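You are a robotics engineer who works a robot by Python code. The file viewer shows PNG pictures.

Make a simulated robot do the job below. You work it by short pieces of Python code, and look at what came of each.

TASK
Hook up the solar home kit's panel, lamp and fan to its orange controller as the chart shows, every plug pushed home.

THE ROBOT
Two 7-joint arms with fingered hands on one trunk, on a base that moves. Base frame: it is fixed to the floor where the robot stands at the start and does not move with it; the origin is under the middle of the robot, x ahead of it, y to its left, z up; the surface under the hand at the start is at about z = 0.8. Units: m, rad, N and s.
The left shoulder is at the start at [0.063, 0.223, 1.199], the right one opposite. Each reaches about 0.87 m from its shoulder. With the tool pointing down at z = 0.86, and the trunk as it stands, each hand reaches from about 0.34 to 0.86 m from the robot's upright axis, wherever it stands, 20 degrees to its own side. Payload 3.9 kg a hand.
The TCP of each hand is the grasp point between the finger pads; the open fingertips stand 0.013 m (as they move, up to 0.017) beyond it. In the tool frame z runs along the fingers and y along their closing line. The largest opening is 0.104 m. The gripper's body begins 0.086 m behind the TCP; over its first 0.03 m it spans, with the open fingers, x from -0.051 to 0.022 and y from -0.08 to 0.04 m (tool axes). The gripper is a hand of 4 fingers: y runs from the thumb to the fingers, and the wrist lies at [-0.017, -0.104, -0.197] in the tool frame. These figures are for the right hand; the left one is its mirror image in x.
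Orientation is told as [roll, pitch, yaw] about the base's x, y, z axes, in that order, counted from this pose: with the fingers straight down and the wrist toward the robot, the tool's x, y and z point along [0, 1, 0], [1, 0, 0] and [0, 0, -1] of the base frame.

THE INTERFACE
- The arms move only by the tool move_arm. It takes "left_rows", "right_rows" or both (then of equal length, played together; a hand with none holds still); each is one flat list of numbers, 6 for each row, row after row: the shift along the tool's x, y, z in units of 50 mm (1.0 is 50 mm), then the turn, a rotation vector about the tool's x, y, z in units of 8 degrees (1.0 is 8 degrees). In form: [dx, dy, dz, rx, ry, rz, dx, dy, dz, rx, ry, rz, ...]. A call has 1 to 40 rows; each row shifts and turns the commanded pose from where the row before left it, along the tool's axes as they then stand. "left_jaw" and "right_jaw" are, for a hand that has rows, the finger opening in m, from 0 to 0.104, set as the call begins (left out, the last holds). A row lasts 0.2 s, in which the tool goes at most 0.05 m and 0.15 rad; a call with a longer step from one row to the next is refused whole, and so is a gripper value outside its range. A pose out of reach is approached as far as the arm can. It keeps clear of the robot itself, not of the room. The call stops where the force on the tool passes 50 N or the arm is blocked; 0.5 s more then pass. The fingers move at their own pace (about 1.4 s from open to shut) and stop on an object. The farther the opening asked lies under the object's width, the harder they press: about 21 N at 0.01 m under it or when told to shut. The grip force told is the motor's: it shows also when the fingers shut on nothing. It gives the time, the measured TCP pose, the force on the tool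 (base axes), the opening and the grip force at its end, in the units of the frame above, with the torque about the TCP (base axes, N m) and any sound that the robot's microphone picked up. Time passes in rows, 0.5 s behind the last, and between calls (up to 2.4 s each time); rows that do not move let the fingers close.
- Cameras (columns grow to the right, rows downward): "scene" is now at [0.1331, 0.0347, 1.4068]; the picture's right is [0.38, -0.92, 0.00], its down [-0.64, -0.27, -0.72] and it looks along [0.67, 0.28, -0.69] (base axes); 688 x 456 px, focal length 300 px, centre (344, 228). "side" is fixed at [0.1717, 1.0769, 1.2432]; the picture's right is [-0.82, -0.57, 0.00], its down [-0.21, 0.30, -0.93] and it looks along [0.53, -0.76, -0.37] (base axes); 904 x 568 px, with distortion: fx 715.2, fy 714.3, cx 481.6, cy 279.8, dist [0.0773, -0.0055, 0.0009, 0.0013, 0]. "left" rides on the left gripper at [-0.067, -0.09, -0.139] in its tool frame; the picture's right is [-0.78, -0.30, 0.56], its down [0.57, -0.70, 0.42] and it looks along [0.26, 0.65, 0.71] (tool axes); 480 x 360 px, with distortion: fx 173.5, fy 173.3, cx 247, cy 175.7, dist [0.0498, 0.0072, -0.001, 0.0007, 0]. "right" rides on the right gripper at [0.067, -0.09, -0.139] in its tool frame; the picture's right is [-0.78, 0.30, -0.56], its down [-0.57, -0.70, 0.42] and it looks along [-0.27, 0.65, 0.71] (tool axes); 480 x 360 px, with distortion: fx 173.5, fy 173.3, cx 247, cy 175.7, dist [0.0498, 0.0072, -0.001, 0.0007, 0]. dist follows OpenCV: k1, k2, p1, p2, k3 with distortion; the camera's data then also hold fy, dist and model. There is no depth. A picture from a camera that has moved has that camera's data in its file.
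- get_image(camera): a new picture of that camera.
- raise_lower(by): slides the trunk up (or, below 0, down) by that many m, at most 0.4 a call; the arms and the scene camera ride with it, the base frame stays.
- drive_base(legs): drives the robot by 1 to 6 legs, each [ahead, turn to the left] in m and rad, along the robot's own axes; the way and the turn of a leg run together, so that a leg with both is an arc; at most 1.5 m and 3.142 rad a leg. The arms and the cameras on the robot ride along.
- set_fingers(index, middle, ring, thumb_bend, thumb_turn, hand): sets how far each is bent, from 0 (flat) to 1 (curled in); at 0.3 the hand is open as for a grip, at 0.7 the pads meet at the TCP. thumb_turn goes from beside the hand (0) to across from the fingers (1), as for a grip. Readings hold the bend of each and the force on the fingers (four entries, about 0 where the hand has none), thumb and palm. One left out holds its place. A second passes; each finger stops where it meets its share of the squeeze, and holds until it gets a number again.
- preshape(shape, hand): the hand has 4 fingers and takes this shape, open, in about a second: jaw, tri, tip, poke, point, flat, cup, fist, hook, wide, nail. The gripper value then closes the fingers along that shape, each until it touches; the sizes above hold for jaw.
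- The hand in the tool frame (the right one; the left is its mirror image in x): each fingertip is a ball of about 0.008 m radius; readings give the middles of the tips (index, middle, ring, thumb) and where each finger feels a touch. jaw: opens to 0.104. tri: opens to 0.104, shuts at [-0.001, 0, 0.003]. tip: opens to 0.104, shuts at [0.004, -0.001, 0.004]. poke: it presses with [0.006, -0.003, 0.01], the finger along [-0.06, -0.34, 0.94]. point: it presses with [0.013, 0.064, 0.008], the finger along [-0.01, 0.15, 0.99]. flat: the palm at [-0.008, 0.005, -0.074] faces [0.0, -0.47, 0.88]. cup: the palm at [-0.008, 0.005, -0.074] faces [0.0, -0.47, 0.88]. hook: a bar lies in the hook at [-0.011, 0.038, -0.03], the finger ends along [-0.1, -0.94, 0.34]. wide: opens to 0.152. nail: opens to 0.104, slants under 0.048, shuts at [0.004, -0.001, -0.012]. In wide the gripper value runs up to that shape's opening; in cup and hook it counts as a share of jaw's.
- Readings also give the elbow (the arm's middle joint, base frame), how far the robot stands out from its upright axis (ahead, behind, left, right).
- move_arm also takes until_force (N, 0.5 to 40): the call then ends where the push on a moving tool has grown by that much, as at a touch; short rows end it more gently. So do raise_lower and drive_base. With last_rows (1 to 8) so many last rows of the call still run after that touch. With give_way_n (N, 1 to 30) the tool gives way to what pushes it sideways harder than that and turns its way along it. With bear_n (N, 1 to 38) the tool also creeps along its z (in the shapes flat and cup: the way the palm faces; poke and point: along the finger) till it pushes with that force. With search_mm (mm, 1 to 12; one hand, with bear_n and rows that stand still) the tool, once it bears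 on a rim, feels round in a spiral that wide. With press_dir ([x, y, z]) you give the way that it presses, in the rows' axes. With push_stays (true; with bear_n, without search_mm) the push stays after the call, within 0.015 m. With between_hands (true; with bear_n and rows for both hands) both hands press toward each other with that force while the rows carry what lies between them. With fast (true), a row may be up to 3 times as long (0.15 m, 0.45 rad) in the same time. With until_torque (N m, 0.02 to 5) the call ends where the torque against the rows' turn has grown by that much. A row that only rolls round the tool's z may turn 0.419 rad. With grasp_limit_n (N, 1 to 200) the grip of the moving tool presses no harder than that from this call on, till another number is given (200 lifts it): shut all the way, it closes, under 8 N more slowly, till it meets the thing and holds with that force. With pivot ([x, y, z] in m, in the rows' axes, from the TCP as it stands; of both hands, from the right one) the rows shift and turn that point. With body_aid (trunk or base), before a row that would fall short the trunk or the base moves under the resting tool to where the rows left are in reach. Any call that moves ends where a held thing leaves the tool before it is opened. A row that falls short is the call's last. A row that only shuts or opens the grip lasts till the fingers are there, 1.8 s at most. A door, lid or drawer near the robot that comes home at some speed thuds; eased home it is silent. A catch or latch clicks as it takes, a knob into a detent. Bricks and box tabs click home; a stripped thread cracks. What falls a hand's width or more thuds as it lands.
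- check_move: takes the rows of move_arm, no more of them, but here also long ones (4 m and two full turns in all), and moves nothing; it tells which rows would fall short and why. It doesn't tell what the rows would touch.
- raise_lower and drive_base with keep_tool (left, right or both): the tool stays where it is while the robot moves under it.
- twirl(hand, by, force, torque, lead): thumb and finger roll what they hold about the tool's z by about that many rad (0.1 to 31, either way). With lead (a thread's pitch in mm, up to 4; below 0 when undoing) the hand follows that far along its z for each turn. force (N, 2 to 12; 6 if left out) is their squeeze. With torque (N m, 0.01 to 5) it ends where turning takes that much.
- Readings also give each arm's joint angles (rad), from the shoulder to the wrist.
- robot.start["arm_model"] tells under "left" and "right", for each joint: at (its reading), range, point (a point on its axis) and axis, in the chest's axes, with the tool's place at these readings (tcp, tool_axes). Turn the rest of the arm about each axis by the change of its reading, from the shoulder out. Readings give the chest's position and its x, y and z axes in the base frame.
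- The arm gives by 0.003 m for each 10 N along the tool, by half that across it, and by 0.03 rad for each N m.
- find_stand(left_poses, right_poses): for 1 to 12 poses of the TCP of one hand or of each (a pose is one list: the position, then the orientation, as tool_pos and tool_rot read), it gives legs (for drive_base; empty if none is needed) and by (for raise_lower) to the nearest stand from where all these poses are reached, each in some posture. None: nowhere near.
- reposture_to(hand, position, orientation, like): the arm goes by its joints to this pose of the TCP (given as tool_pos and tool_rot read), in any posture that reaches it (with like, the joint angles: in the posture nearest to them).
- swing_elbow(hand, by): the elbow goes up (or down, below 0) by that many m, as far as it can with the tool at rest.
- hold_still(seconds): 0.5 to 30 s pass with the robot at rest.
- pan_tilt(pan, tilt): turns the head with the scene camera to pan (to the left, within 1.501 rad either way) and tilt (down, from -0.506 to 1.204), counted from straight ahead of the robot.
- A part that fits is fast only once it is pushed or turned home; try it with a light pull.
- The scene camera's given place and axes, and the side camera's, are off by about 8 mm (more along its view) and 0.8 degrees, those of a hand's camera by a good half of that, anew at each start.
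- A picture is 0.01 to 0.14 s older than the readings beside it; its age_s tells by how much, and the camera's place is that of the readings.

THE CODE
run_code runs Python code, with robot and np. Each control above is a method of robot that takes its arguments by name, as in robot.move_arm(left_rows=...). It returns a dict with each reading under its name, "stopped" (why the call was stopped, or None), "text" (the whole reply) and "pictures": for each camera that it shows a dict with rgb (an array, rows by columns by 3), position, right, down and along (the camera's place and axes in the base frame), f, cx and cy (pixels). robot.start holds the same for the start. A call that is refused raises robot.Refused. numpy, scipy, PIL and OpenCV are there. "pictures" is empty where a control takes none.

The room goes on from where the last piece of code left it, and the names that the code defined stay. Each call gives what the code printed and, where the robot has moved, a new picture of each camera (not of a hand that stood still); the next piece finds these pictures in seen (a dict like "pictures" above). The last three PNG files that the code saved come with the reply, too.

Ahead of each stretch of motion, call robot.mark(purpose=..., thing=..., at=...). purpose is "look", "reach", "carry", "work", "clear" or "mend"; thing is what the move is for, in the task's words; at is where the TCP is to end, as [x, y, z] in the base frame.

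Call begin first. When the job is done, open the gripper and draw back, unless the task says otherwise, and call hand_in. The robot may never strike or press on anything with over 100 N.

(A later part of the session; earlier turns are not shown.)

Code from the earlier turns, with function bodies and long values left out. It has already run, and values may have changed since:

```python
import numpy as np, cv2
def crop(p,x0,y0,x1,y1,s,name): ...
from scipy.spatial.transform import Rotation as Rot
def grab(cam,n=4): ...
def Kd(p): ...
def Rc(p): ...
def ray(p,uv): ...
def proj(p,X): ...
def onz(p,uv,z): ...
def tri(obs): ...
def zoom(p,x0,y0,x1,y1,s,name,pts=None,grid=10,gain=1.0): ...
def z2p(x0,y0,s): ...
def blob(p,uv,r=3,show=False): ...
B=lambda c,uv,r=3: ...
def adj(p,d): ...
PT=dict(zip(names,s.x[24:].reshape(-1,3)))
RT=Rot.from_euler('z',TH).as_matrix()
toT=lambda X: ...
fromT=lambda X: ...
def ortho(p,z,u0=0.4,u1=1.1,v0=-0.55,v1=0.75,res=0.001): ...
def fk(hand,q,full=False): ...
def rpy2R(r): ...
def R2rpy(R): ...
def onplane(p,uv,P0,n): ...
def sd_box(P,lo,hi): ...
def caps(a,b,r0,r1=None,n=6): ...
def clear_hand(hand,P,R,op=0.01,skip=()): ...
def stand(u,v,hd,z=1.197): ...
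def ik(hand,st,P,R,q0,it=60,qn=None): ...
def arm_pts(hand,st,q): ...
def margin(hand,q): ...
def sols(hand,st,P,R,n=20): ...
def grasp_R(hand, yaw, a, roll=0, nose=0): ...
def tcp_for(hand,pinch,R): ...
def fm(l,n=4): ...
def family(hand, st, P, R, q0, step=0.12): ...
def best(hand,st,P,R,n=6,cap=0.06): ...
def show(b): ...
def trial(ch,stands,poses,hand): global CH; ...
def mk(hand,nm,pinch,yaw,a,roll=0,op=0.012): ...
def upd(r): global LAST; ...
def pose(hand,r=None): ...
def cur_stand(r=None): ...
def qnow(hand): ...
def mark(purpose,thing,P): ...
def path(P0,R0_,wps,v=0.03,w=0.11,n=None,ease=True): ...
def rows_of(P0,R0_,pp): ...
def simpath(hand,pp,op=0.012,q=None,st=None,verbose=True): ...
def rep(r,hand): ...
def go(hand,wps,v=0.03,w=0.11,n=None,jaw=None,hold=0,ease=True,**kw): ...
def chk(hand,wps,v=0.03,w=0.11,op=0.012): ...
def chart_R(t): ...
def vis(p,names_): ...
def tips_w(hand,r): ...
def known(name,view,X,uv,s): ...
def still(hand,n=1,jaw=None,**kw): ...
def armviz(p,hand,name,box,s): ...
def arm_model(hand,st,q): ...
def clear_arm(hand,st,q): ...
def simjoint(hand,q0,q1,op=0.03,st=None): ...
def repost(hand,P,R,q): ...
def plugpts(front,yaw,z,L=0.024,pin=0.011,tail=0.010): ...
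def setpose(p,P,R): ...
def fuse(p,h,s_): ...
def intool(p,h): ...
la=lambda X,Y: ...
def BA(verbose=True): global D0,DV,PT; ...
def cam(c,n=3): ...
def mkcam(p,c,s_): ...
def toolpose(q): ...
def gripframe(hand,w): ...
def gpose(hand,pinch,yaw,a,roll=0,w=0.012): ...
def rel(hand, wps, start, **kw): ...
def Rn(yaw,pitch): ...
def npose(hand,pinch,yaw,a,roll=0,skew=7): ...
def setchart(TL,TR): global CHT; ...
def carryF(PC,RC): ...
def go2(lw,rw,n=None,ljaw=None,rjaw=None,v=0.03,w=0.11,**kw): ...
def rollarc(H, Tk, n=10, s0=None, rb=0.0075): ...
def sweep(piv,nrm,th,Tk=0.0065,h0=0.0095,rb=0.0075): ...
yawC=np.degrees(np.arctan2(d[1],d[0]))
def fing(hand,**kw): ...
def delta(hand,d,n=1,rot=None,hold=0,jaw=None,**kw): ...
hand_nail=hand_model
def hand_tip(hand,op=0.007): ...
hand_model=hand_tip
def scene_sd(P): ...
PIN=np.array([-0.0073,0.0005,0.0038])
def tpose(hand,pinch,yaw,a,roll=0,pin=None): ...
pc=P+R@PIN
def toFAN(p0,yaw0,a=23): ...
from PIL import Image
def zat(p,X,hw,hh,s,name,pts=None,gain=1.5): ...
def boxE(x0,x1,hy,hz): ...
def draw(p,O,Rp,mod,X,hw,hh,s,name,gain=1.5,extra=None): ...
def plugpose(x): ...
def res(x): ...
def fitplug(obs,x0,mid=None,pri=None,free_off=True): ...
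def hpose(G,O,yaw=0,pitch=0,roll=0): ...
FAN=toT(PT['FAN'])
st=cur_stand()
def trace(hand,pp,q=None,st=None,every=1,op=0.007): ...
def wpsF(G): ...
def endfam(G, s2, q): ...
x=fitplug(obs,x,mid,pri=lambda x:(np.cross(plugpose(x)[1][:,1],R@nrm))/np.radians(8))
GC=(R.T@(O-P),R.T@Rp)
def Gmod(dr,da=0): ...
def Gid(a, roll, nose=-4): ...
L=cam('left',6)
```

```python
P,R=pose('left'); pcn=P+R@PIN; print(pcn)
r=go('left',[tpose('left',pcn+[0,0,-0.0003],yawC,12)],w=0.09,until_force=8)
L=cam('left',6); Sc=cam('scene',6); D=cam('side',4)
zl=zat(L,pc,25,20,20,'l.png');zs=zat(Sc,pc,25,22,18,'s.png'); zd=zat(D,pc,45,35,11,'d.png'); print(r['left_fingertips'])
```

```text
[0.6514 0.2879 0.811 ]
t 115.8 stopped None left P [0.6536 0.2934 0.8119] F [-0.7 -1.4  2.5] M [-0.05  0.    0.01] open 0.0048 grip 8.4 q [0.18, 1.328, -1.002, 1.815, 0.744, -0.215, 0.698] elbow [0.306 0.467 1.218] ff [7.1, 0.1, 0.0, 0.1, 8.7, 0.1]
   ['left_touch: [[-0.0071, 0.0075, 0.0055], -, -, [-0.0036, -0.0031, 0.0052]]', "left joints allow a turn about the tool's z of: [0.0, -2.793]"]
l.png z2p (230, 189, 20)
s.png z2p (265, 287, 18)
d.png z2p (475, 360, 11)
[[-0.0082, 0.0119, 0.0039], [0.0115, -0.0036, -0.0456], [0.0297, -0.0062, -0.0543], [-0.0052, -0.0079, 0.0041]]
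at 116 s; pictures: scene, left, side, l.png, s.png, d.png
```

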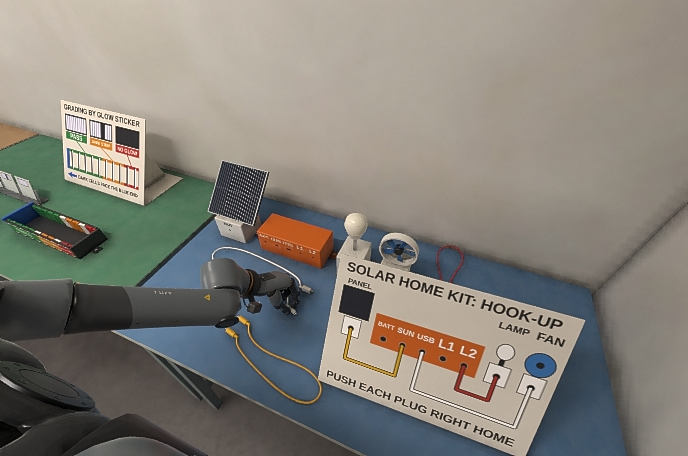

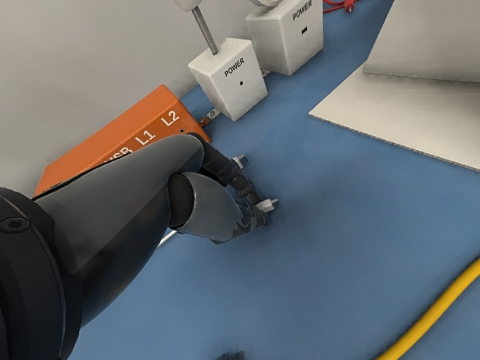

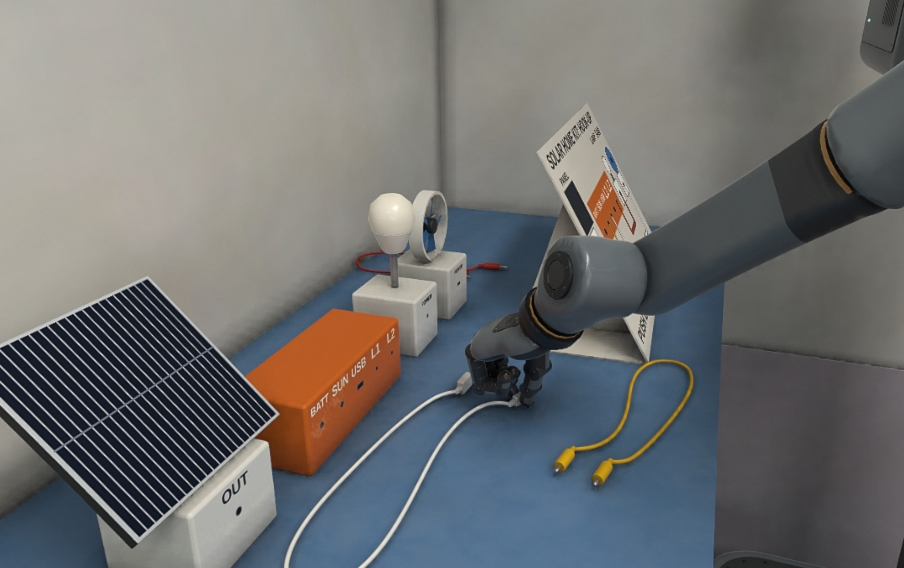

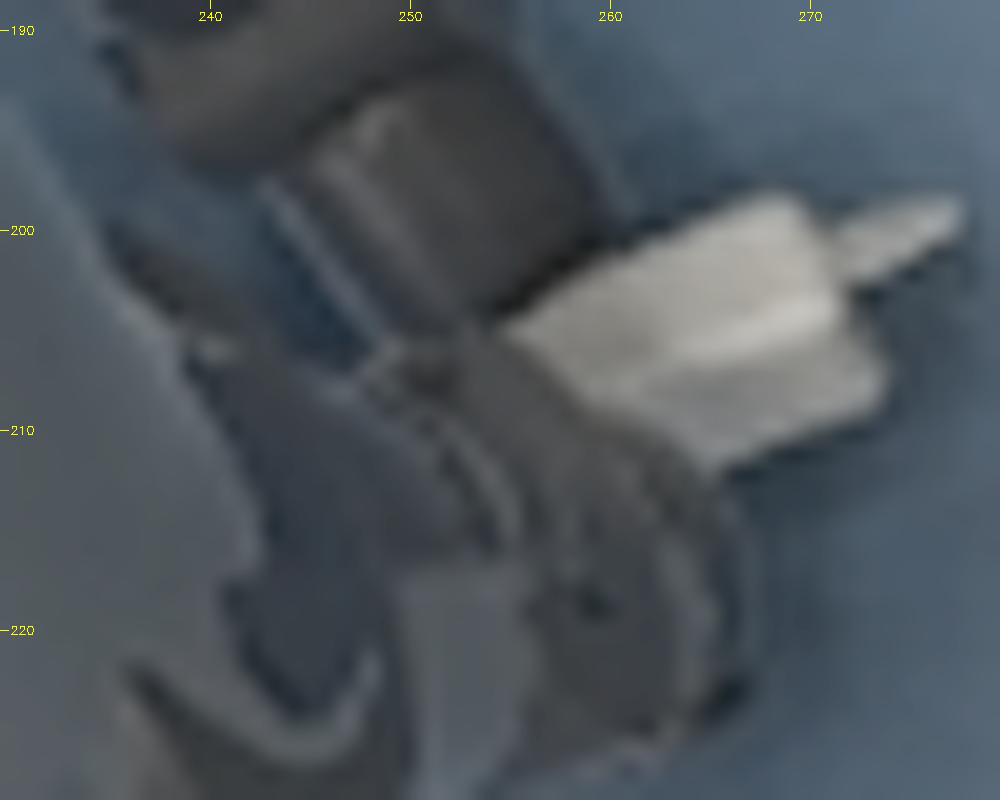

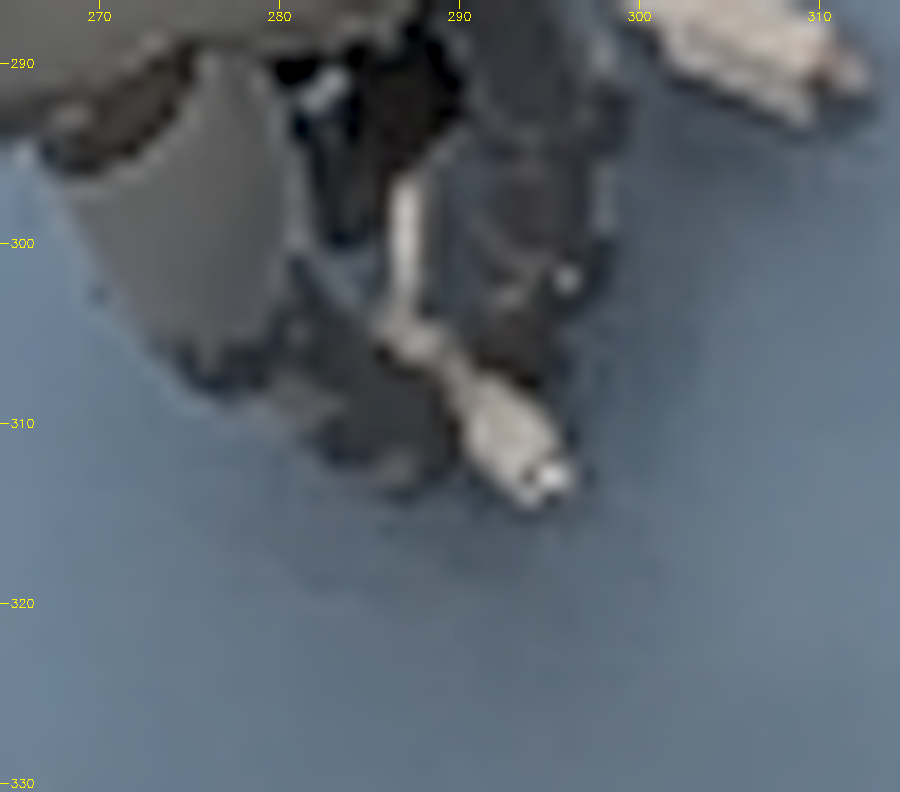

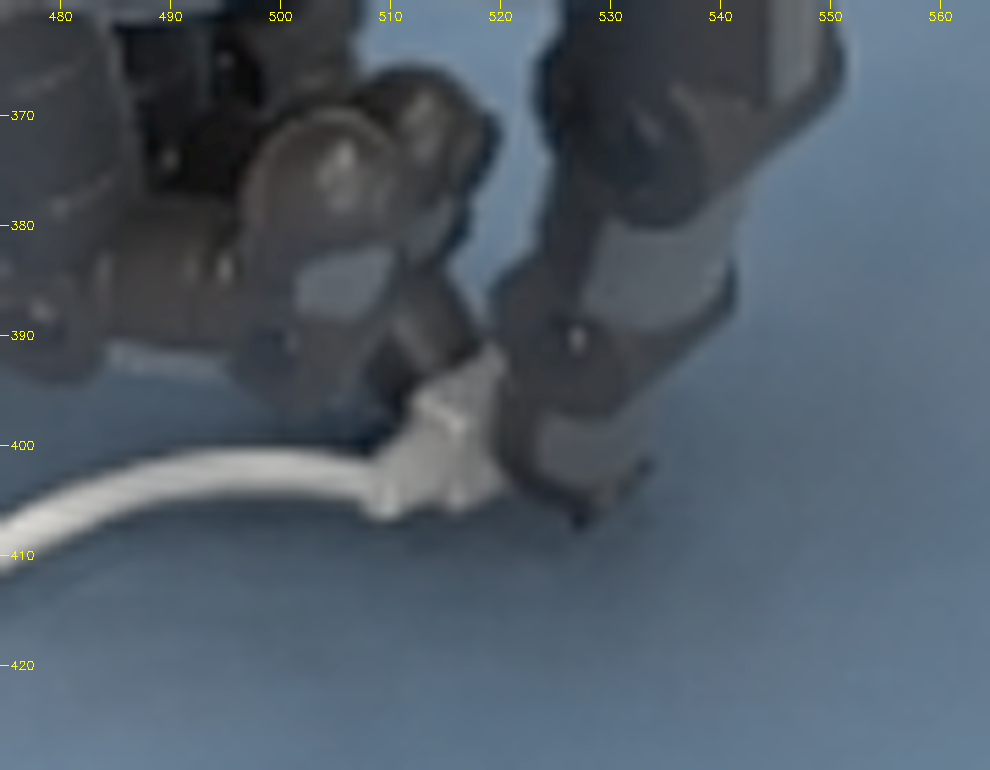

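```python
P,R=pose('left'); tc=np.array([t for t in r['left_touch'] if t]); mid=P+R@tc.mean(0)
nrm=np.array(r['left_fingertips'][0])-np.array(r['left_fingertips'][3]); nrm/=np.linalg.norm(nrm)
hy,hz=0.0033,0.0057; PC_=dict(b=(-0.025,0,hy,hz),m=(0,0.007,0.0012,0.0041),t=(-0.035,-0.025,0.002,0.002))
obs=[(L,[0,hy,hz],zl(792,188)),(L,[0,-hy,hz],zl(845,305)),(L,[0,-hy,-hz],zl(890,398)),(L,[0.007,0,0.0041],zl(960,208)),(L,[0,0,0.0041],zl(835,255)),
 (L,[[0,hy,hz],[-0.02,hy,hz]],zl(600,262)),(L,[[0,-hy,hz],[-0.02,-hy,hz]],zl(600,390)),(L,[[0,-hy,-hz],[-0.02,-hy,-hz]],zl(725,468)),
 (Sc,[0.007,0,0.003],zs(558,480),0.7),(Sc,[0,-hy,-hz],zs(525,505),0.7),(D,[-0.025,-hy,-hz],zd(458,508),0.7),(D,[-0.025,-hy,hz],zd(462,418),0.7),(D,[-0.025,hy,hz],zd(410,400),0.7),(D,[-0.035,0,0],zd(385,485),0.5),(D,[[0,hy,hz],[-0.025,hy,hz]],zd(490,343),0.5)]
x=fitplug(obs,x,mid,pri=lambda x:(np.cross(plugpose(x)[1][:,1],R@nrm))/np.radians(10))
O,Rp=plugpose(x); GC=(R.T@(O-P),R.T@Rp); print('pinch in plug',Rp.T@(mid-O),'plug in tool',*GC); print('roll %.0f a %.0f'%(np.degrees(np.arcsin(GC[1][2,1])),np.degrees(np.arcsin(GC[1][2,0]))))
draw(L,O,Rp,PC_,pc,25,20,20,'l.png',extra=P+tc@R.T); draw(D,O,Rp,PC_,pc,45,35,11,'d.png')
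for dx in(-0.012,0):
    Pq,Rq=hpose(GC,FAN+[dx,0,0],0,0,-90); q,ok=ik('left',st,Pq,Rq,[0.55,0.82,-1.,1.46,1.79,-0.57,2.19])
    print('  ',fm(clear_hand('left',Pq,Rq,0.004),7),ok,np.round(q,2),clear_arm('left',st,q))
pp=path(P,R,[hpose(GC,[0.67,0.262,0.86],-98,0,-12),hpose(GC,[0.735,0.225,0.885],-40,0,-52),hpose(GC,[0.775,0.16,0.875],-10,0,-84),hpose(GC,[0.786,0.11,0.858],-2,0,-88)]); trace('left',pp,every=2)
```

```text
[ 648.6  270.7  807.1 -113.    -0.    -0.4] sd [0.7 0.2 1.1 1.7 2.6 2.1] res [ 0.2  0.1 -0.6 -0.   0.3  0.  -0.1  0.1 -0.6  0.3  0.1  0.1 -0.3  0.8  0.9  0.4  0.5  0.5  0.1  0.3 -0.2  0.4 -0.5 -0.2  0.2  0.2 -0.9 -0.1 -0.3 -0.1]
pinch in plug [-0.0168 -0.0013  0.0006] plug in tool [-0.0217  0.0013  0.0096] [[-0.9692 -0.1238 -0.213 ]
 [-0.1283  0.9917  0.0074]
 [ 0.2103  0.0346 -0.977 ]]
roll 2 a 12
l.png z2p (230, 189, 20)
d.png z2p (475, 360, 11)
   curl/table 12 index/table 13 curl/foot 14 cam/lamp 15 palm/table 16 palm/foot 17 thumb/fan 18 True [ 0.61  0.74 -0.92  1.25  1.97 -0.88  1.86] (0.0492, 'hous/chart')
   thumb/fan 6 cam/lamp 8 index/fan 8 curl/table 12 index/table 13 palm/table 16 curl/foot 17 True [ 0.64  0.71 -0.91  1.18  1.97 -0.9   1.84] (0.0526, 'hous/lamp')
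0 True [ 0.18  1.34 -0.98  1.84  0.75 -0.27  0.73] (0.1545, 'hous/table') index/table 8 thumb/table 9 curl/table 38 [0.31 0.47 1.22]
2 True [ 0.22  1.36 -0.92  1.93  0.77 -0.51  0.89] (0.141, 'hous/chart') index/table 36 thumb/table 38 curl/table 64 [0.31 0.47 1.23]
4 True [ 0.3   1.34 -0.9   1.95  0.89 -0.72  1.01] (0.1197, 'hous/chart') index/table 54 thumb/table 59 cam/chart 77 [0.33 0.47 1.23]
6 True [ 0.37  1.29 -0.89  1.9   1.01 -0.87  1.12] (0.1012, 'hous/chart') index/table 58 cam/chart 65 thumb/table 65 [0.35 0.46 1.22]
8 True [ 0.43  1.23 -0.88  1.83  1.12 -1.    1.22] (0.0861, 'hous/chart') index/table 61 cam/chart 68 index/ctl 69 [0.36 0.45 1.21]
10 True [ 0.49  1.17 -0.86  1.76  1.23 -1.12  1.34] (0.0775, 'hous/chart') index/ctl 61 index/table 65 palm/ctl 68 [0.38 0.44 1.2 ]
12 True [ 0.54  1.12 -0.85  1.67  1.33 -1.22  1.46] (0.078, 'hous/chart') index/ctl 55 palm/ctl 61 curl/ctl 66 [0.39 0.43 1.2 ]
14 True [ 0.58  1.06 -0.84  1.58  1.42 -1.31  1.58] (0.0842, 'hous/chart') index/ctl 50 palm/ctl 56 curl/ctl 64 [0.41 0.42 1.19]
16 True [ 0.58  1.   -0.79  1.48  1.54 -1.3   1.62] (0.0965, 'hous/chart') index/ctl 42 palm/ctl 46 index/lamp 57 [0.41 0.41 1.18]
18 True [ 0.56  0.94 -0.74  1.39  1.66 -1.29  1.67] (0.1061, 'hous/chart') index/ctl 36 palm/ctl 38 index/lamp 47 [0.42 0.4  1.17]
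20 True [ 0.53  0.87 -0.69  1.31  1.76 -1.26  1.71] (0.113, 'hous/chart') palm/ctl 38 index/ctl 38 index/lamp 40 [0.42 0.39 1.15]
22 True [ 0.49  0.81 -0.66  1.29  1.81 -1.16  1.8 ] (0.0937, 'hous/ctl') thumb/lamp 35 index/lamp 37 index/table 38 [0.41 0.38 1.13]
24 True [ 0.47  0.76 -0.67  1.31  1.79 -1.06  1.87] (0.072, 'hous/chart') index/table 26 curl/table 27 thumb/fan 29 [0.41 0.37 1.12]
at 116 s; pictures: l.png, d.png
```

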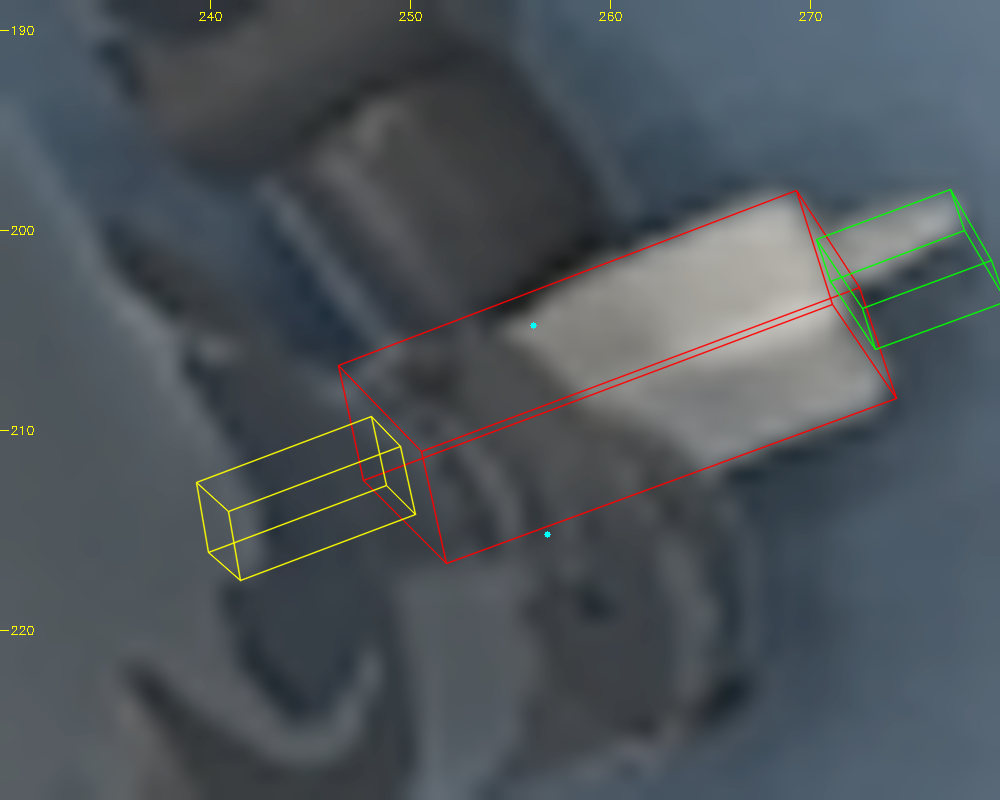

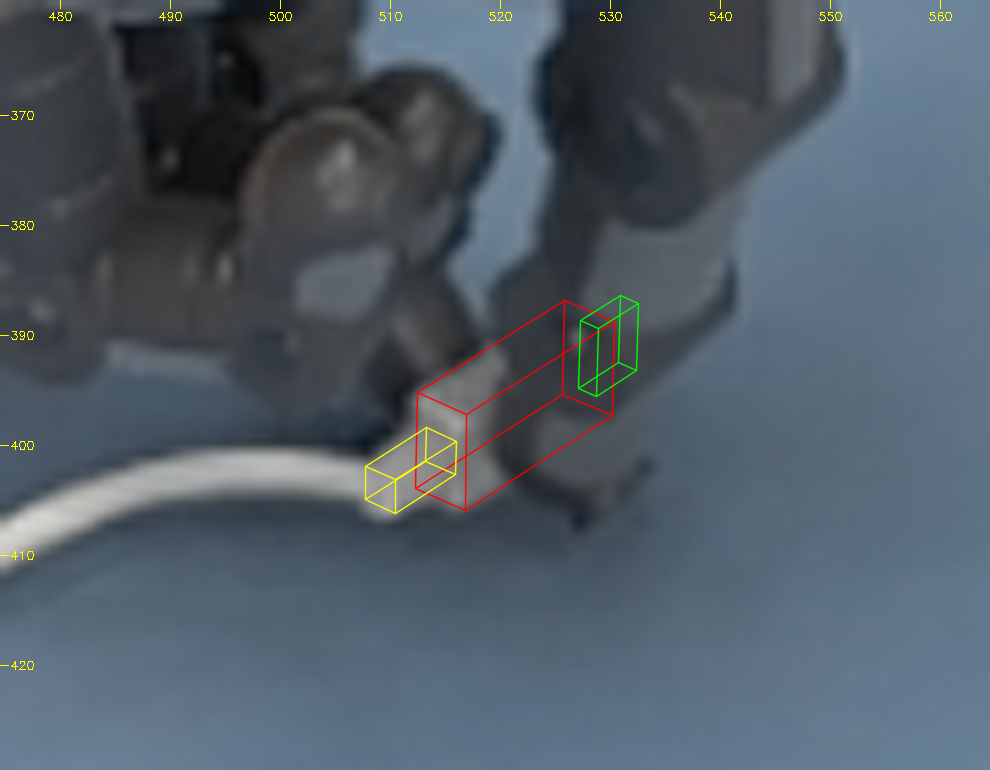

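```python
mark('carry','white lead, small plug',hpose(GC,FAN+[-0.014,0,0],0,0,-90)[0])
r=fing('left',thumb_bend=0.714)
if r['left_finger forces'][0]>5:
    r=go('left',[hpose(GC,[0.67,0.262,0.86],-98,0,-12),hpose(GC,[0.735,0.225,0.885],-40,0,-52),hpose(GC,[0.775,0.16,0.875],-10,0,-84),hpose(GC,[0.785,0.095,0.856],0,0,-89)])
    print(r['left_fingertips'])
    P,R=pose('left'); O=P+R@GC[0]; Rp=R@GC[1]
    L=cam('left',6); D=cam('side',4)
    draw(L,O,Rp,PC_,O,40,30,12,'l.png'); draw(D,O,Rp,PC_,O,45,35,11,'d.png')
```

```text
tips [-0.0086, 0.009, 0.0029] [-0.0076, -0.0113, 0.0015] bend [0.7, 0.93, 0.95, 0.67, 0.97] open 0.0053 ff [5.2, 0.0, 0.1, 0.0, 5.1, 0.0] touch [[-0.0076, 0.0042, 0.0017], None, None, [-0.0073, -0.005, 0.003]] grip 4.6 None
t 122.5 stopped None left P [0.7619 0.0992 0.8615] F [ 0.6 -0.9 -0.5] M [ 0.03  0.03 -0.01] open 0.0052 grip 4.8 q [0.429, 0.728, -0.649, 1.367, 1.73, -1.014, 1.934] elbow [0.401 0.368 1.111] ff [5.0, 0.1, 0.0, 0.1, 4.8, 0.0]
   ['left_touch: [[-0.0069, 0.0038, 0.0025], -, -, [-0.0065, -0.0039, 0.0032]]', "left joints allow a turn about the tool's z of: [2.269, -0.698]"]
[[-0.0086, 0.009, 0.0029], [0.0115, -0.0036, -0.0456], [0.0297, -0.0062, -0.0543], [-0.0076, -0.0113, 0.0015]]
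l.png z2p (230, 172, 12)
d.png z2p (422, 249, 11)
at 122 s; pictures: scene, left, side, l.png, d.png
```

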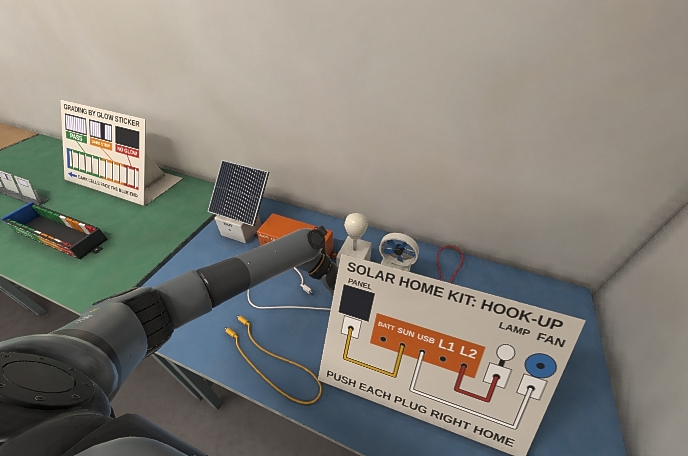

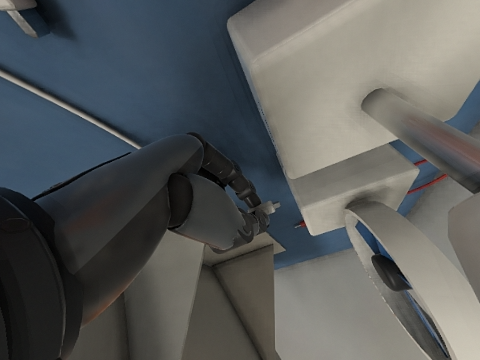

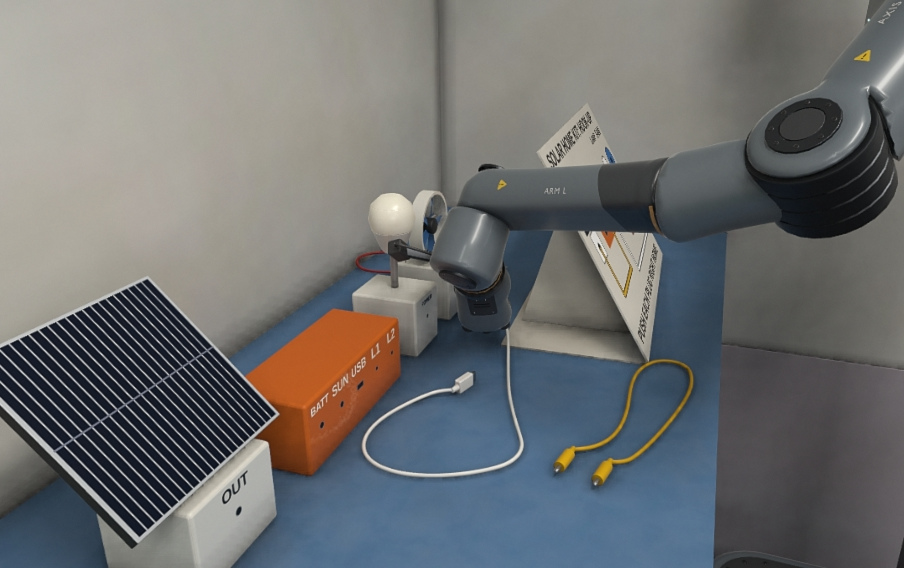

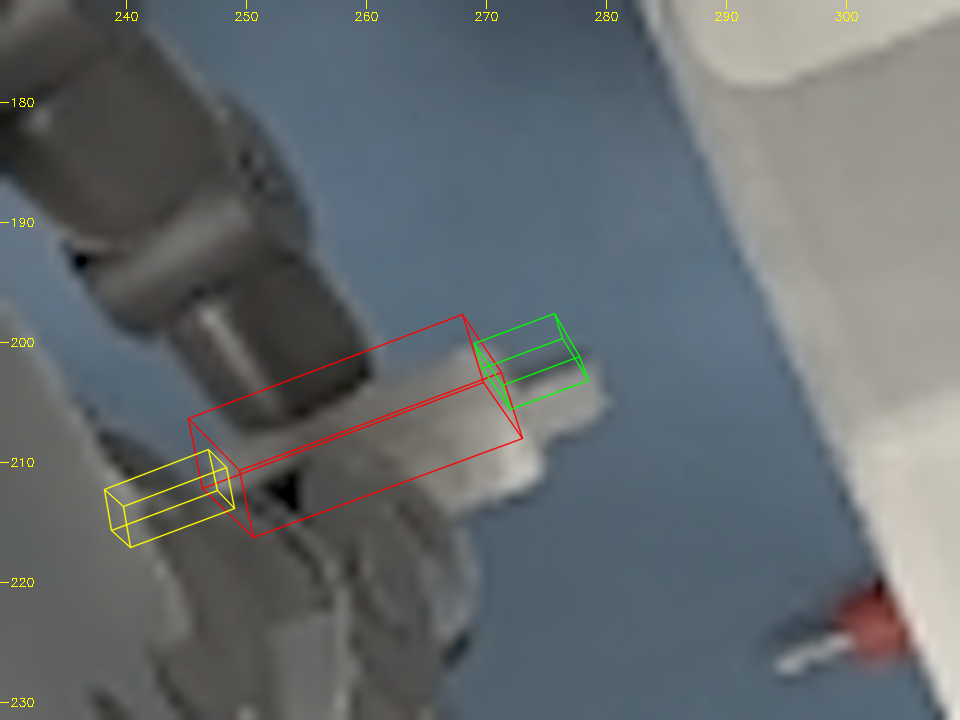

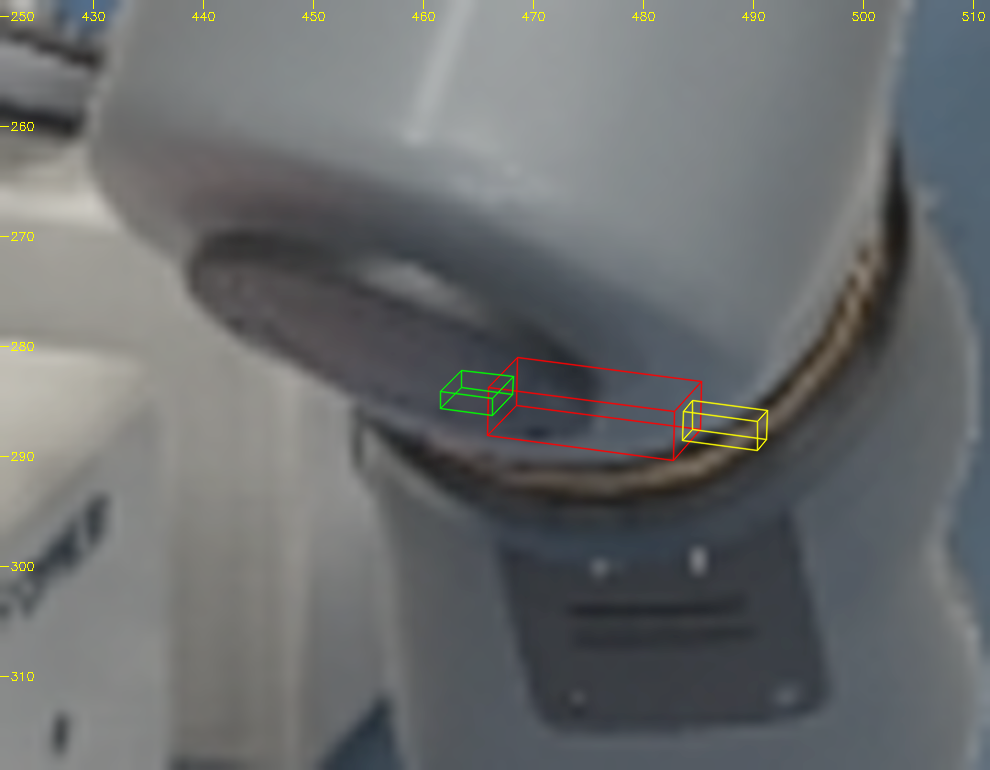

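```python
Rr=cam('right',4); Image.fromarray(Rr['rgb'].astype(np.uint8)).resize((1200,900),Image.LANCZOS).save('r.png')
zl=zat(L,O,25,20,20,'l.png',gain=1.2)
print(toT(L['position']),toT(Rr['position']),RT.T@Rr['along'])
print({k:np.round(toT(v),4) for k,v in PT.items()})
```

```text
l.png z2p (245, 182, 20)
[0.8061 0.2475 0.946 ] [0.6813 0.0042 1.6557] [ 0.9274 -0.3712 -0.0452]
{'OUT': array([0.8102, 0.587 , 0.8457]), 'BATT': array([0.8098, 0.4567, 0.8458]), 'SUN': array([0.8096, 0.4169, 0.8457]), 'USB': array([0.8092, 0.3768, 0.8458]), 'L1': array([0.8093, 0.3366, 0.8458]), 'L2': array([0.8091, 0.2967, 0.8458]), 'LAMP': array([0.8088, 0.1865, 0.8457]), 'chTL': array([0.7059, 0.1766, 1.0659]), 'chTR': array([ 0.7019, -0.2428,  1.0661]), 'chBL': array([0.5554, 0.1782, 0.8062]), 'chBR': array([ 0.552 , -0.2422,  0.8061]), 'chFoot': array([0.7476, 0.1768, 0.804 ]), 'cBATT': array([0.6291, 0.0612, 0.9363]), 'cP1': array([0.6747, 0.1601, 1.0139]), 'cP2': array([0.6744, 0.0969, 1.0139]), 'cP3': array([0.6433, 0.0969, 0.9584]), 'cP4': array([0.6434, 0.1604, 0.96  ]), 'cO4': array([0.6205, 0.0848, 0.9207]), 'cY': array([0.5935, 0.1291, 0.8745]), 'Y1tip': array([0.5858, 0.4054, 0.8083]), 'Y2tip': array([0.5465, 0.4139, 0.809 ]), 'Y1back': array([0.5775, 0.3635, 0.8079]), 'Y2back': array([0.5384, 0.3718, 0.8081]), 'WAback': array([0.7274, 0.2986, 0.8097]), 'WCback': array([0.6873, 0.3002, 0.8068]), 'ctlTFL': array([0.8123, 0.4796, 0.879 ]), 'ctlTFR': array([0.8108, 0.2739, 0.8792]), 'ctlTBR': array([0.8964, 0.2729, 0.8801]), 'ctlBFR': array([0.8105, 0.2743, 0.8029]), 'ctlBFL': array([0.8111, 0.4802, 0.803 ]), 'pvBR': array([0.8243, 0.5016, 0.8822]), 'pbTFR': array([0.8127, 0.5376, 0.8776]), 'pbBFR': array([0.8114, 0.5384, 0.8031]), 'lampTFL': array([0.8121, 0.2217, 0.8787]), 'lampTFR':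 array([0.8106, 0.1502, 0.879 ]), 'lampBFL': array([0.8105, 0.2223, 0.8032]), 'lampBFR': array([0.8096, 0.151 , 0.803 ]), 'fanTFL': array([0.8106, 0.1033, 0.8797]), 'fanBFL': array([0.8105, 0.1024, 0.803 ]), 'FAN': array([0.8087, 0.0662, 0.8458])}
at 122 s; pictures: r.png, l.png
```

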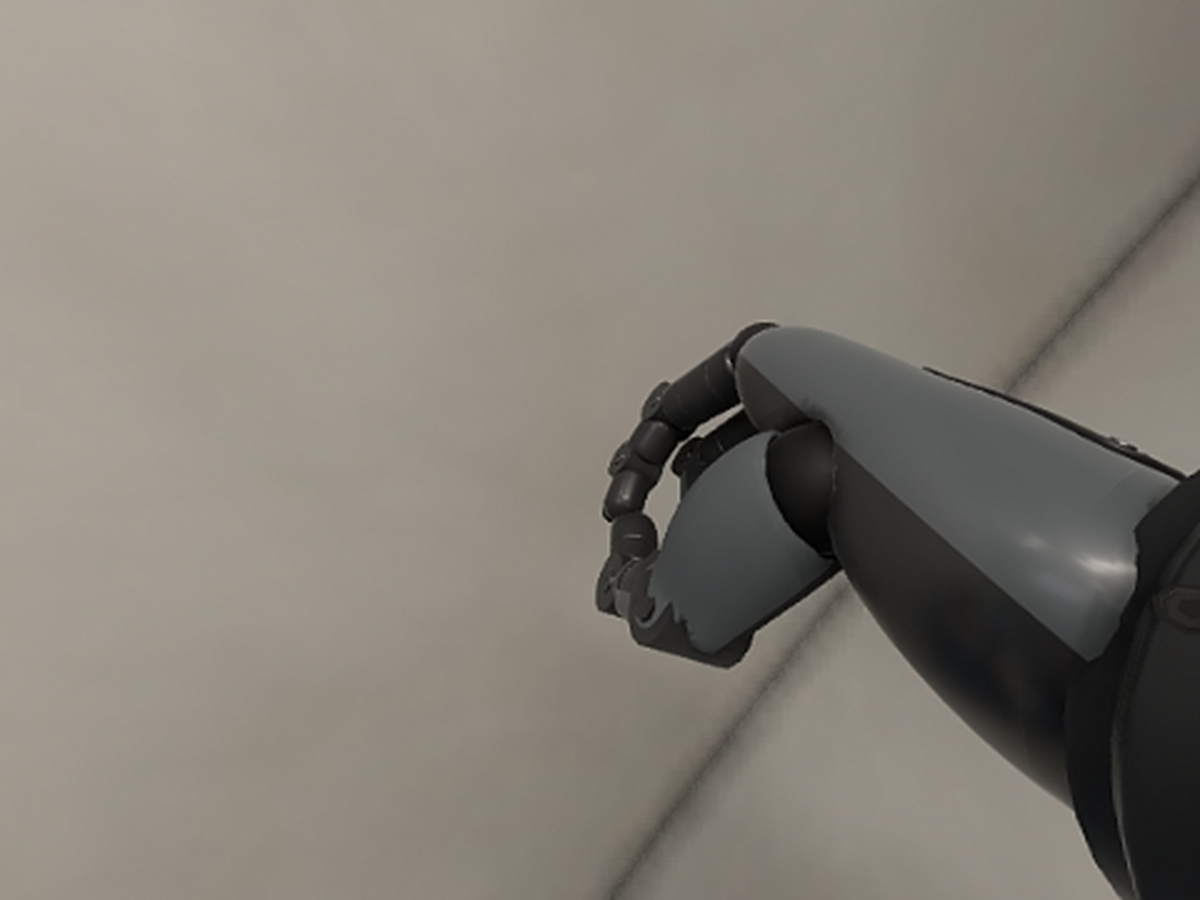

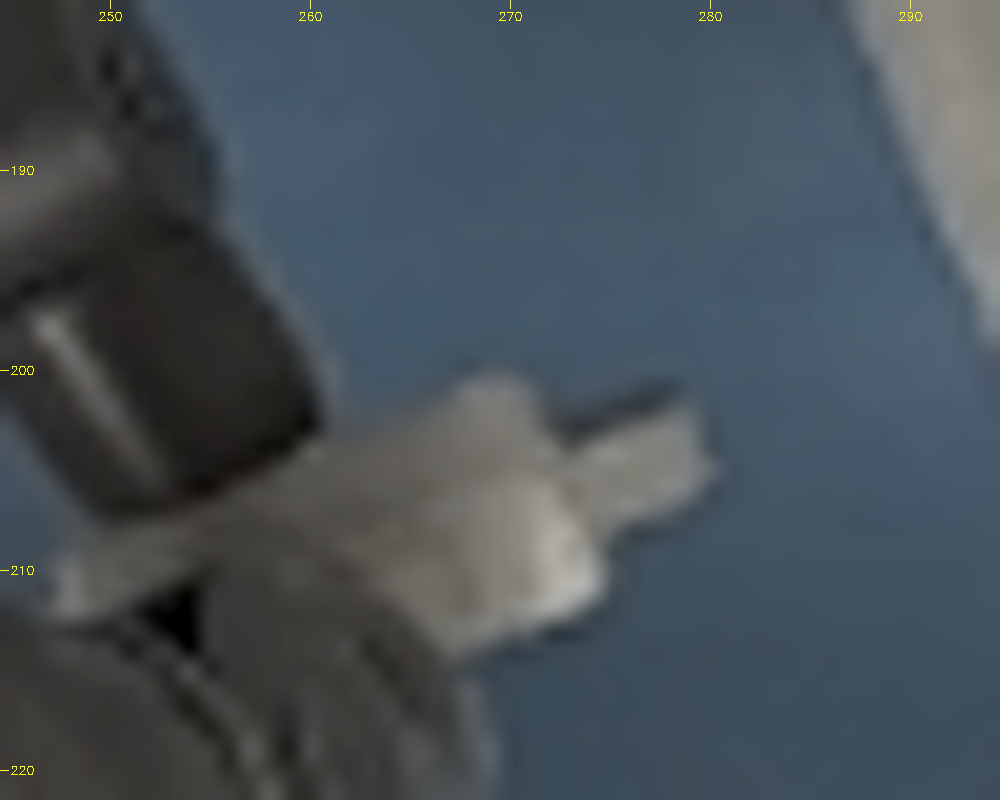

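```python
def clear_h(hand,P,R,op=0.01,model=None,skip=()):
    out=[]
    for k,M in (model or hand_model)(hand,op).items():
        for o,d in scene_sd(M[:,:3]@R.T+P).items():
            if (k,o) in skip: continue
            out.append((float((d-M[:,3]).min()),k,o))
    return sorted(out)
st=cur_stand(); print(pose('right')[0],qnow('right'))
for nm,pin,yaw in[('Ra',[0.815,-0.113,0.807],180),('Rb',[0.853,-0.073,0.81],135)]:
  for a in(0,12):
    for dz in(0,0.06):
        Pq,Rq=npose('right',np.array(pin)+[0,0,dz],yaw,a)
        print(nm,a,dz,fm(clear_h('right',Pq,Rq,0.02,hand_nail),4),'cam',np.round(Pq+Rq@[0.067,-0.09,-0.139],3))
        print('    ',show(best('right',st,Pq,Rq)))
```

```text
[ 0.8321 -0.0783  1.6202] [ 2.564  0.946 -1.77   1.241 -1.822  1.091 -2.115]
Ra 0 0 index/table 3 thumb/table 4 curl/table 25 cam/chart 41 cam [ 0.741 -0.192  0.939]
     q [ 1.16  0.36 -1.62  0.6   2.45 -0.82 -1.47] clr 3 fore/chart mar 0.41 elbow [ 0.54 -0.27  1.2 ]
Ra 0 0.06 cam/chart 40 index/table 62 thumb/table 64 index/fan 73 cam [ 0.741 -0.192  0.998]
     q [ 1.31  0.57 -1.74  0.96  2.49 -0.72 -1.32] clr 53 fore/chart mar 0.37 elbow [ 0.55 -0.32  1.26]
Ra 12 0 index/table 3 thumb/table 3 curl/table 17 palm/table 58 cam [ 0.77  -0.192  0.951]
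     none
Ra 12 0.06 cam/chart 62 index/table 63 thumb/table 63 index/fan 72 cam [ 0.77  -0.192  1.011]
     none
Rb 0 0 index/table 6 thumb/table 7 curl/table 28 cam/chart 41 cam [ 0.745 -0.076  0.942]
     q [ 1.07  0.46 -1.66  1.02  1.09 -0.32  0.47] clr -34 fore/chart mar 0.86 elbow [ 0.53 -0.31  1.19]
Rb 0 0.06 cam/chart 43 index/fan 45 wrist/chart 51 palm/fan 53 cam [ 0.745 -0.076  1.002]
     q [ 1.33  0.55 -2.01  0.91 -0.74  0.24  2.62] clr 14 fore/chart mar 0.38 elbow [ 0.55 -0.31  1.25]
Rb 12 0 index/table 6 thumb/table 6 curl/table 20 index/fan 59 cam [ 0.766 -0.097  0.954]
     q [ 1.24  0.3  -1.87  0.66  2.48 -0.41 -0.53] clr -1 fore/chart mar 0.38 elbow [ 0.55 -0.25  1.21]
Rb 12 0.06 index/fan 53 cam/chart 55 palm/fan 66 index/table 66 cam [ 0.766 -0.097  1.014]
     q [ 1.44  0.46 -2.02  0.99  2.52 -0.31 -0.37] clr 35 fore/chart mar 0.35 elbow [ 0.56 -0.28  1.28]
at 122 s; pictures: none, as the robot has not moved
```

```python
for nm,pin,yaw in[('Ra',[0.815,-0.113,0.807],180),('Rb',[0.853,-0.073,0.81],135)]:
  for a in(0,12):
    Pq,Rq=npose('right',np.array(pin),yaw,a)
    for u,z in[(0.187,1.2),(0.187,1.25),(0.187,1.35),(0.24,1.3),(0.24,1.36),(0.28,1.3),(0.28,1.38)]:
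        print(nm,a,u,z,show(best('right',stand(u,-0.027,0,z),Pq,Rq)))
```

```text
Ra 0 0.187 1.2 q [ 1.67  0.37 -2.48  0.87 -2.74 -0.79 -1.74] clr 29 fore/chart mar 0.08 elbow [ 0.57 -0.24  1.23]
Ra 0 0.187 1.25 q [ 1.31  0.54 -1.75  0.92  2.52 -0.73 -1.35] clr 3 fore/chart mar 0.34 elbow [ 0.55 -0.31  1.2 ]
Ra 0 0.187 1.35 none
Ra 0 0.24 1.3 q [ 0.92  0.6  -1.47  0.83 -0.84  0.75  1.55] clr 13 fore/chart mar 0.80 elbow [ 0.55 -0.35  1.16]
Ra 0 0.24 1.36 q [ 1.09  0.43 -1.71  0.79  2.48 -0.64 -1.49] clr 24 fore/chart mar 0.38 elbow [ 0.58 -0.3   1.24]
Ra 0 0.28 1.3 q [ 1.54  0.43 -2.42  1.12 -2.68 -0.52 -1.99] clr 77 fore/chart mar 0.15 elbow [ 0.66 -0.27  1.3 ]
Ra 0 0.28 1.38 q [ 1.28  0.27 -2.4   0.74 -2.73 -0.6  -1.98] clr 64 elbow/chart mar 0.13 elbow [ 0.64 -0.25  1.29]
Ra 12 0.187 1.2 q [ 1.49  0.23 -2.48  0.43 -2.83 -1.15 -1.5 ] clr 11 fore/chart mar 0.03 elbow [ 0.56 -0.22  1.16]
Ra 12 0.187 1.25 none
Ra 12 0.187 1.35 none
Ra 12 0.24 1.3 q [ 1.19  0.44 -1.7   0.76  2.5  -0.9  -1.32] clr 27 fore/chart mar 0.36 elbow [ 0.6  -0.29  1.21]
Ra 12 0.24 1.36 none
Ra 12 0.28 1.3 q [ 1.3   0.56 -1.93  1.06  2.71 -0.71 -1.34] clr 57 fore/chart mar 0.16 elbow [ 0.64 -0.32  1.24]
Ra 12 0.28 1.38 q [ 1.08 -0.15  2.35  0.64  1.98  1.18  0.99] clr -9 fore/chart mar 0.22 elbow [ 0.6  -0.19  1.22]
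Rb 0 0.187 1.2 q [ 1.77 -0.37  2.53  0.98 -1.17 -0.75 -1.35] clr 1 fore/chart mar 0.03 elbow [ 0.51 -0.08  1.2 ]
Rb 0 0.187 1.25 q [ 1.65  0.28 -2.43  1.09  2.8  -0.03 -0.36] clr -8 fore/chart mar 0.07 elbow [ 0.57 -0.22  1.26]
Rb 0 0.187 1.35 q [ 1.24  0.14 -2.2   0.57  2.55 -0.17 -0.45] clr -14 fore/chart mar 0.31 elbow [ 0.54 -0.21  1.24]
Rb 0 0.24 1.3 q [ 1.58  0.27 -2.45  1.03 -2.5  -0.04 -1.38] clr 47 elbow/chart mar 0.12 elbow [ 0.62 -0.22  1.29]
Rb 0 0.24 1.36 q [ 0.99  0.43 -1.77  0.72 -0.97  0.18  2.53] clr -25 fore/chart mar 0.47 elbow [ 0.57 -0.3   1.21]
Rb 0 0.28 1.3 q [ 1.42  0.54 -2.16  1.17 -1.82  0.08 -2.44] clr 60 fore/chart mar 0.40 elbow [ 0.65 -0.31  1.27]
Rb 0 0.28 1.38 q [ 1.04  0.47 -1.98  0.88 -0.92  0.02  2.64] clr 1 fore/chart mar 0.36 elbow [ 0.61 -0.31  1.25]
Rb 12 0.187 1.2 q [ 1.56  0.53 -2.07  1.13  2.51 -0.3  -0.28] clr -5 fore/chart mar 0.36 elbow [ 0.56 -0.29  1.22]
Rb 12 0.187 1.25 q [ 1.42  0.44 -2.01  0.96  2.53 -0.32 -0.39] clr -0 fore/chart mar 0.33 elbow [ 0.56 -0.28  1.22]
Rb 12 0.187 1.35 none
Rb 12 0.24 1.3 q [ 1.49  0.31 -2.38  0.91 -2.74 -0.27 -1.11] clr 46 elbow/chart mar 0.12 elbow [ 0.62 -0.24  1.27]
Rb 12 0.24 1.36 q [ 1.08  0.38 -2.13  0.74  0.32  0.26  1.68] clr -32 fore/chart mar 0.44 elbow [ 0.58 -0.29  1.22]
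Rb 12 0.28 1.3 q [ 1.05  0.68 -1.75  1.09 -0.9   0.25  2.59] clr 11 fore/chart mar 0.41 elbow [ 0.61 -0.37  1.2 ]
Rb 12 0.28 1.38 q [ 1.21  0.37 -2.08  0.99  2.58 -0.07 -0.53] clr 35 fore/chart mar 0.28 elbow [ 0.64 -0.27  1.28]
at 122 s; pictures: none, as the robot has not moved
```

```python
def fams(hand,st,P,R,n=8,k=3):
    ss=sols(hand,st,P,R,n); allq=[]
    for q in ss:
        if any(np.abs(q-a).max()<0.3 for a in allq): continue
        fam=family(hand,st,P,R,q,0.25); allq+=fam
        sc=[min(clear_arm(hand,st,q)[0],0.06)+0.05*min(margin(hand,q),0.4)+0.03*min(abs(q[5]),0.5) for q in fam]; q=fam[int(np.argmax(sc))]
        print('    ',np.round(q,2),clear_arm(hand,st,q),'mar %.2f'%margin(hand,q),np.round(arm_pts(hand,st,q)[3],2))
SK={k:toT(PT[k]) for k in('OUT','SUN','USB','L2','LAMP','FAN')}
s2=stand(0.19,0.5,-20,1.25)
for k in('LAMP','L2','SUN','OUT'):
    for a in(12,):
        Pq,Rq=npose('right',SK[k]+[-0.017,0,0],0,a); print(k,a,fm(clear_h('right',Pq,Rq,0.012,hand_nail),4)); fams('right',s2,Pq,Rq)
print('pick')
for u,z in[(0.25,1.3),(0.28,1.3)]:
    Pq,Rq=npose('right',[0.815,-0.113,0.807],180,10); print(u,z); fams('right',stand(u,-0.027,0,z),Pq,Rq,12)
```

```text
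LAMP 12 index/lamp 7 thumb/lamp 8 curl/lamp 27 index/fan 30
     [ 0.7  -0.19  0.06  1.05  2.4   1.53 -1.51] (0.0499, 'fore/chart') mar 0.21 [0.4  0.27 1.05]
L2 12 index/ctl 6 thumb/ctl 7 index/lamp 22 curl/ctl 27
     [ 0.85 -0.17 -0.33  0.85  2.7   1.67 -1.19] (0.117, 'hous/ctl') mar 0.16 [0.42 0.28 1.08]
     [ 1.17  0.08 -1.5   0.94  0.77 -1.61  2.63] (0.1212, 'hous/ctl') mar 0.37 [0.46 0.23 1.13]
     [ 1.49 -0.   -1.97  0.55 -1.71  1.34 -0.75] (0.1198, 'hous/ctl') mar 0.40 [0.48 0.26 1.2 ]
SUN 12 index/ctl 6 thumb/ctl 7 curl/ctl 26 palm/ctl 37
OUT 12 index/panel 5 thumb/panel 6 curl/panel 26 palm/panel 37
pick
0.25 1.3
     [ 1.4  -0.23  2.52  1.01  1.92  1.26  0.89] (-0.0146, 'fore/chart') mar 0.05 [ 0.59 -0.14  1.21]
     [ 1.26  0.49 -1.85  0.9   2.66 -0.78 -1.36] (0.0402, 'fore/chart') mar 0.21 [ 0.61 -0.3   1.23]
0.28 1.3
     [ 1.3   0.58 -1.93  1.11  2.68 -0.65 -1.34] (0.0549, 'fore/chart') mar 0.18 [ 0.64 -0.32  1.25]
     [ 1.17  0.62 -2.04  0.97 -0.21  0.71  1.44] (0.0269, 'fore/chart') mar 0.53 [ 0.62 -0.35  1.21]
at 122 s; pictures: none, as the robot has not moved
```

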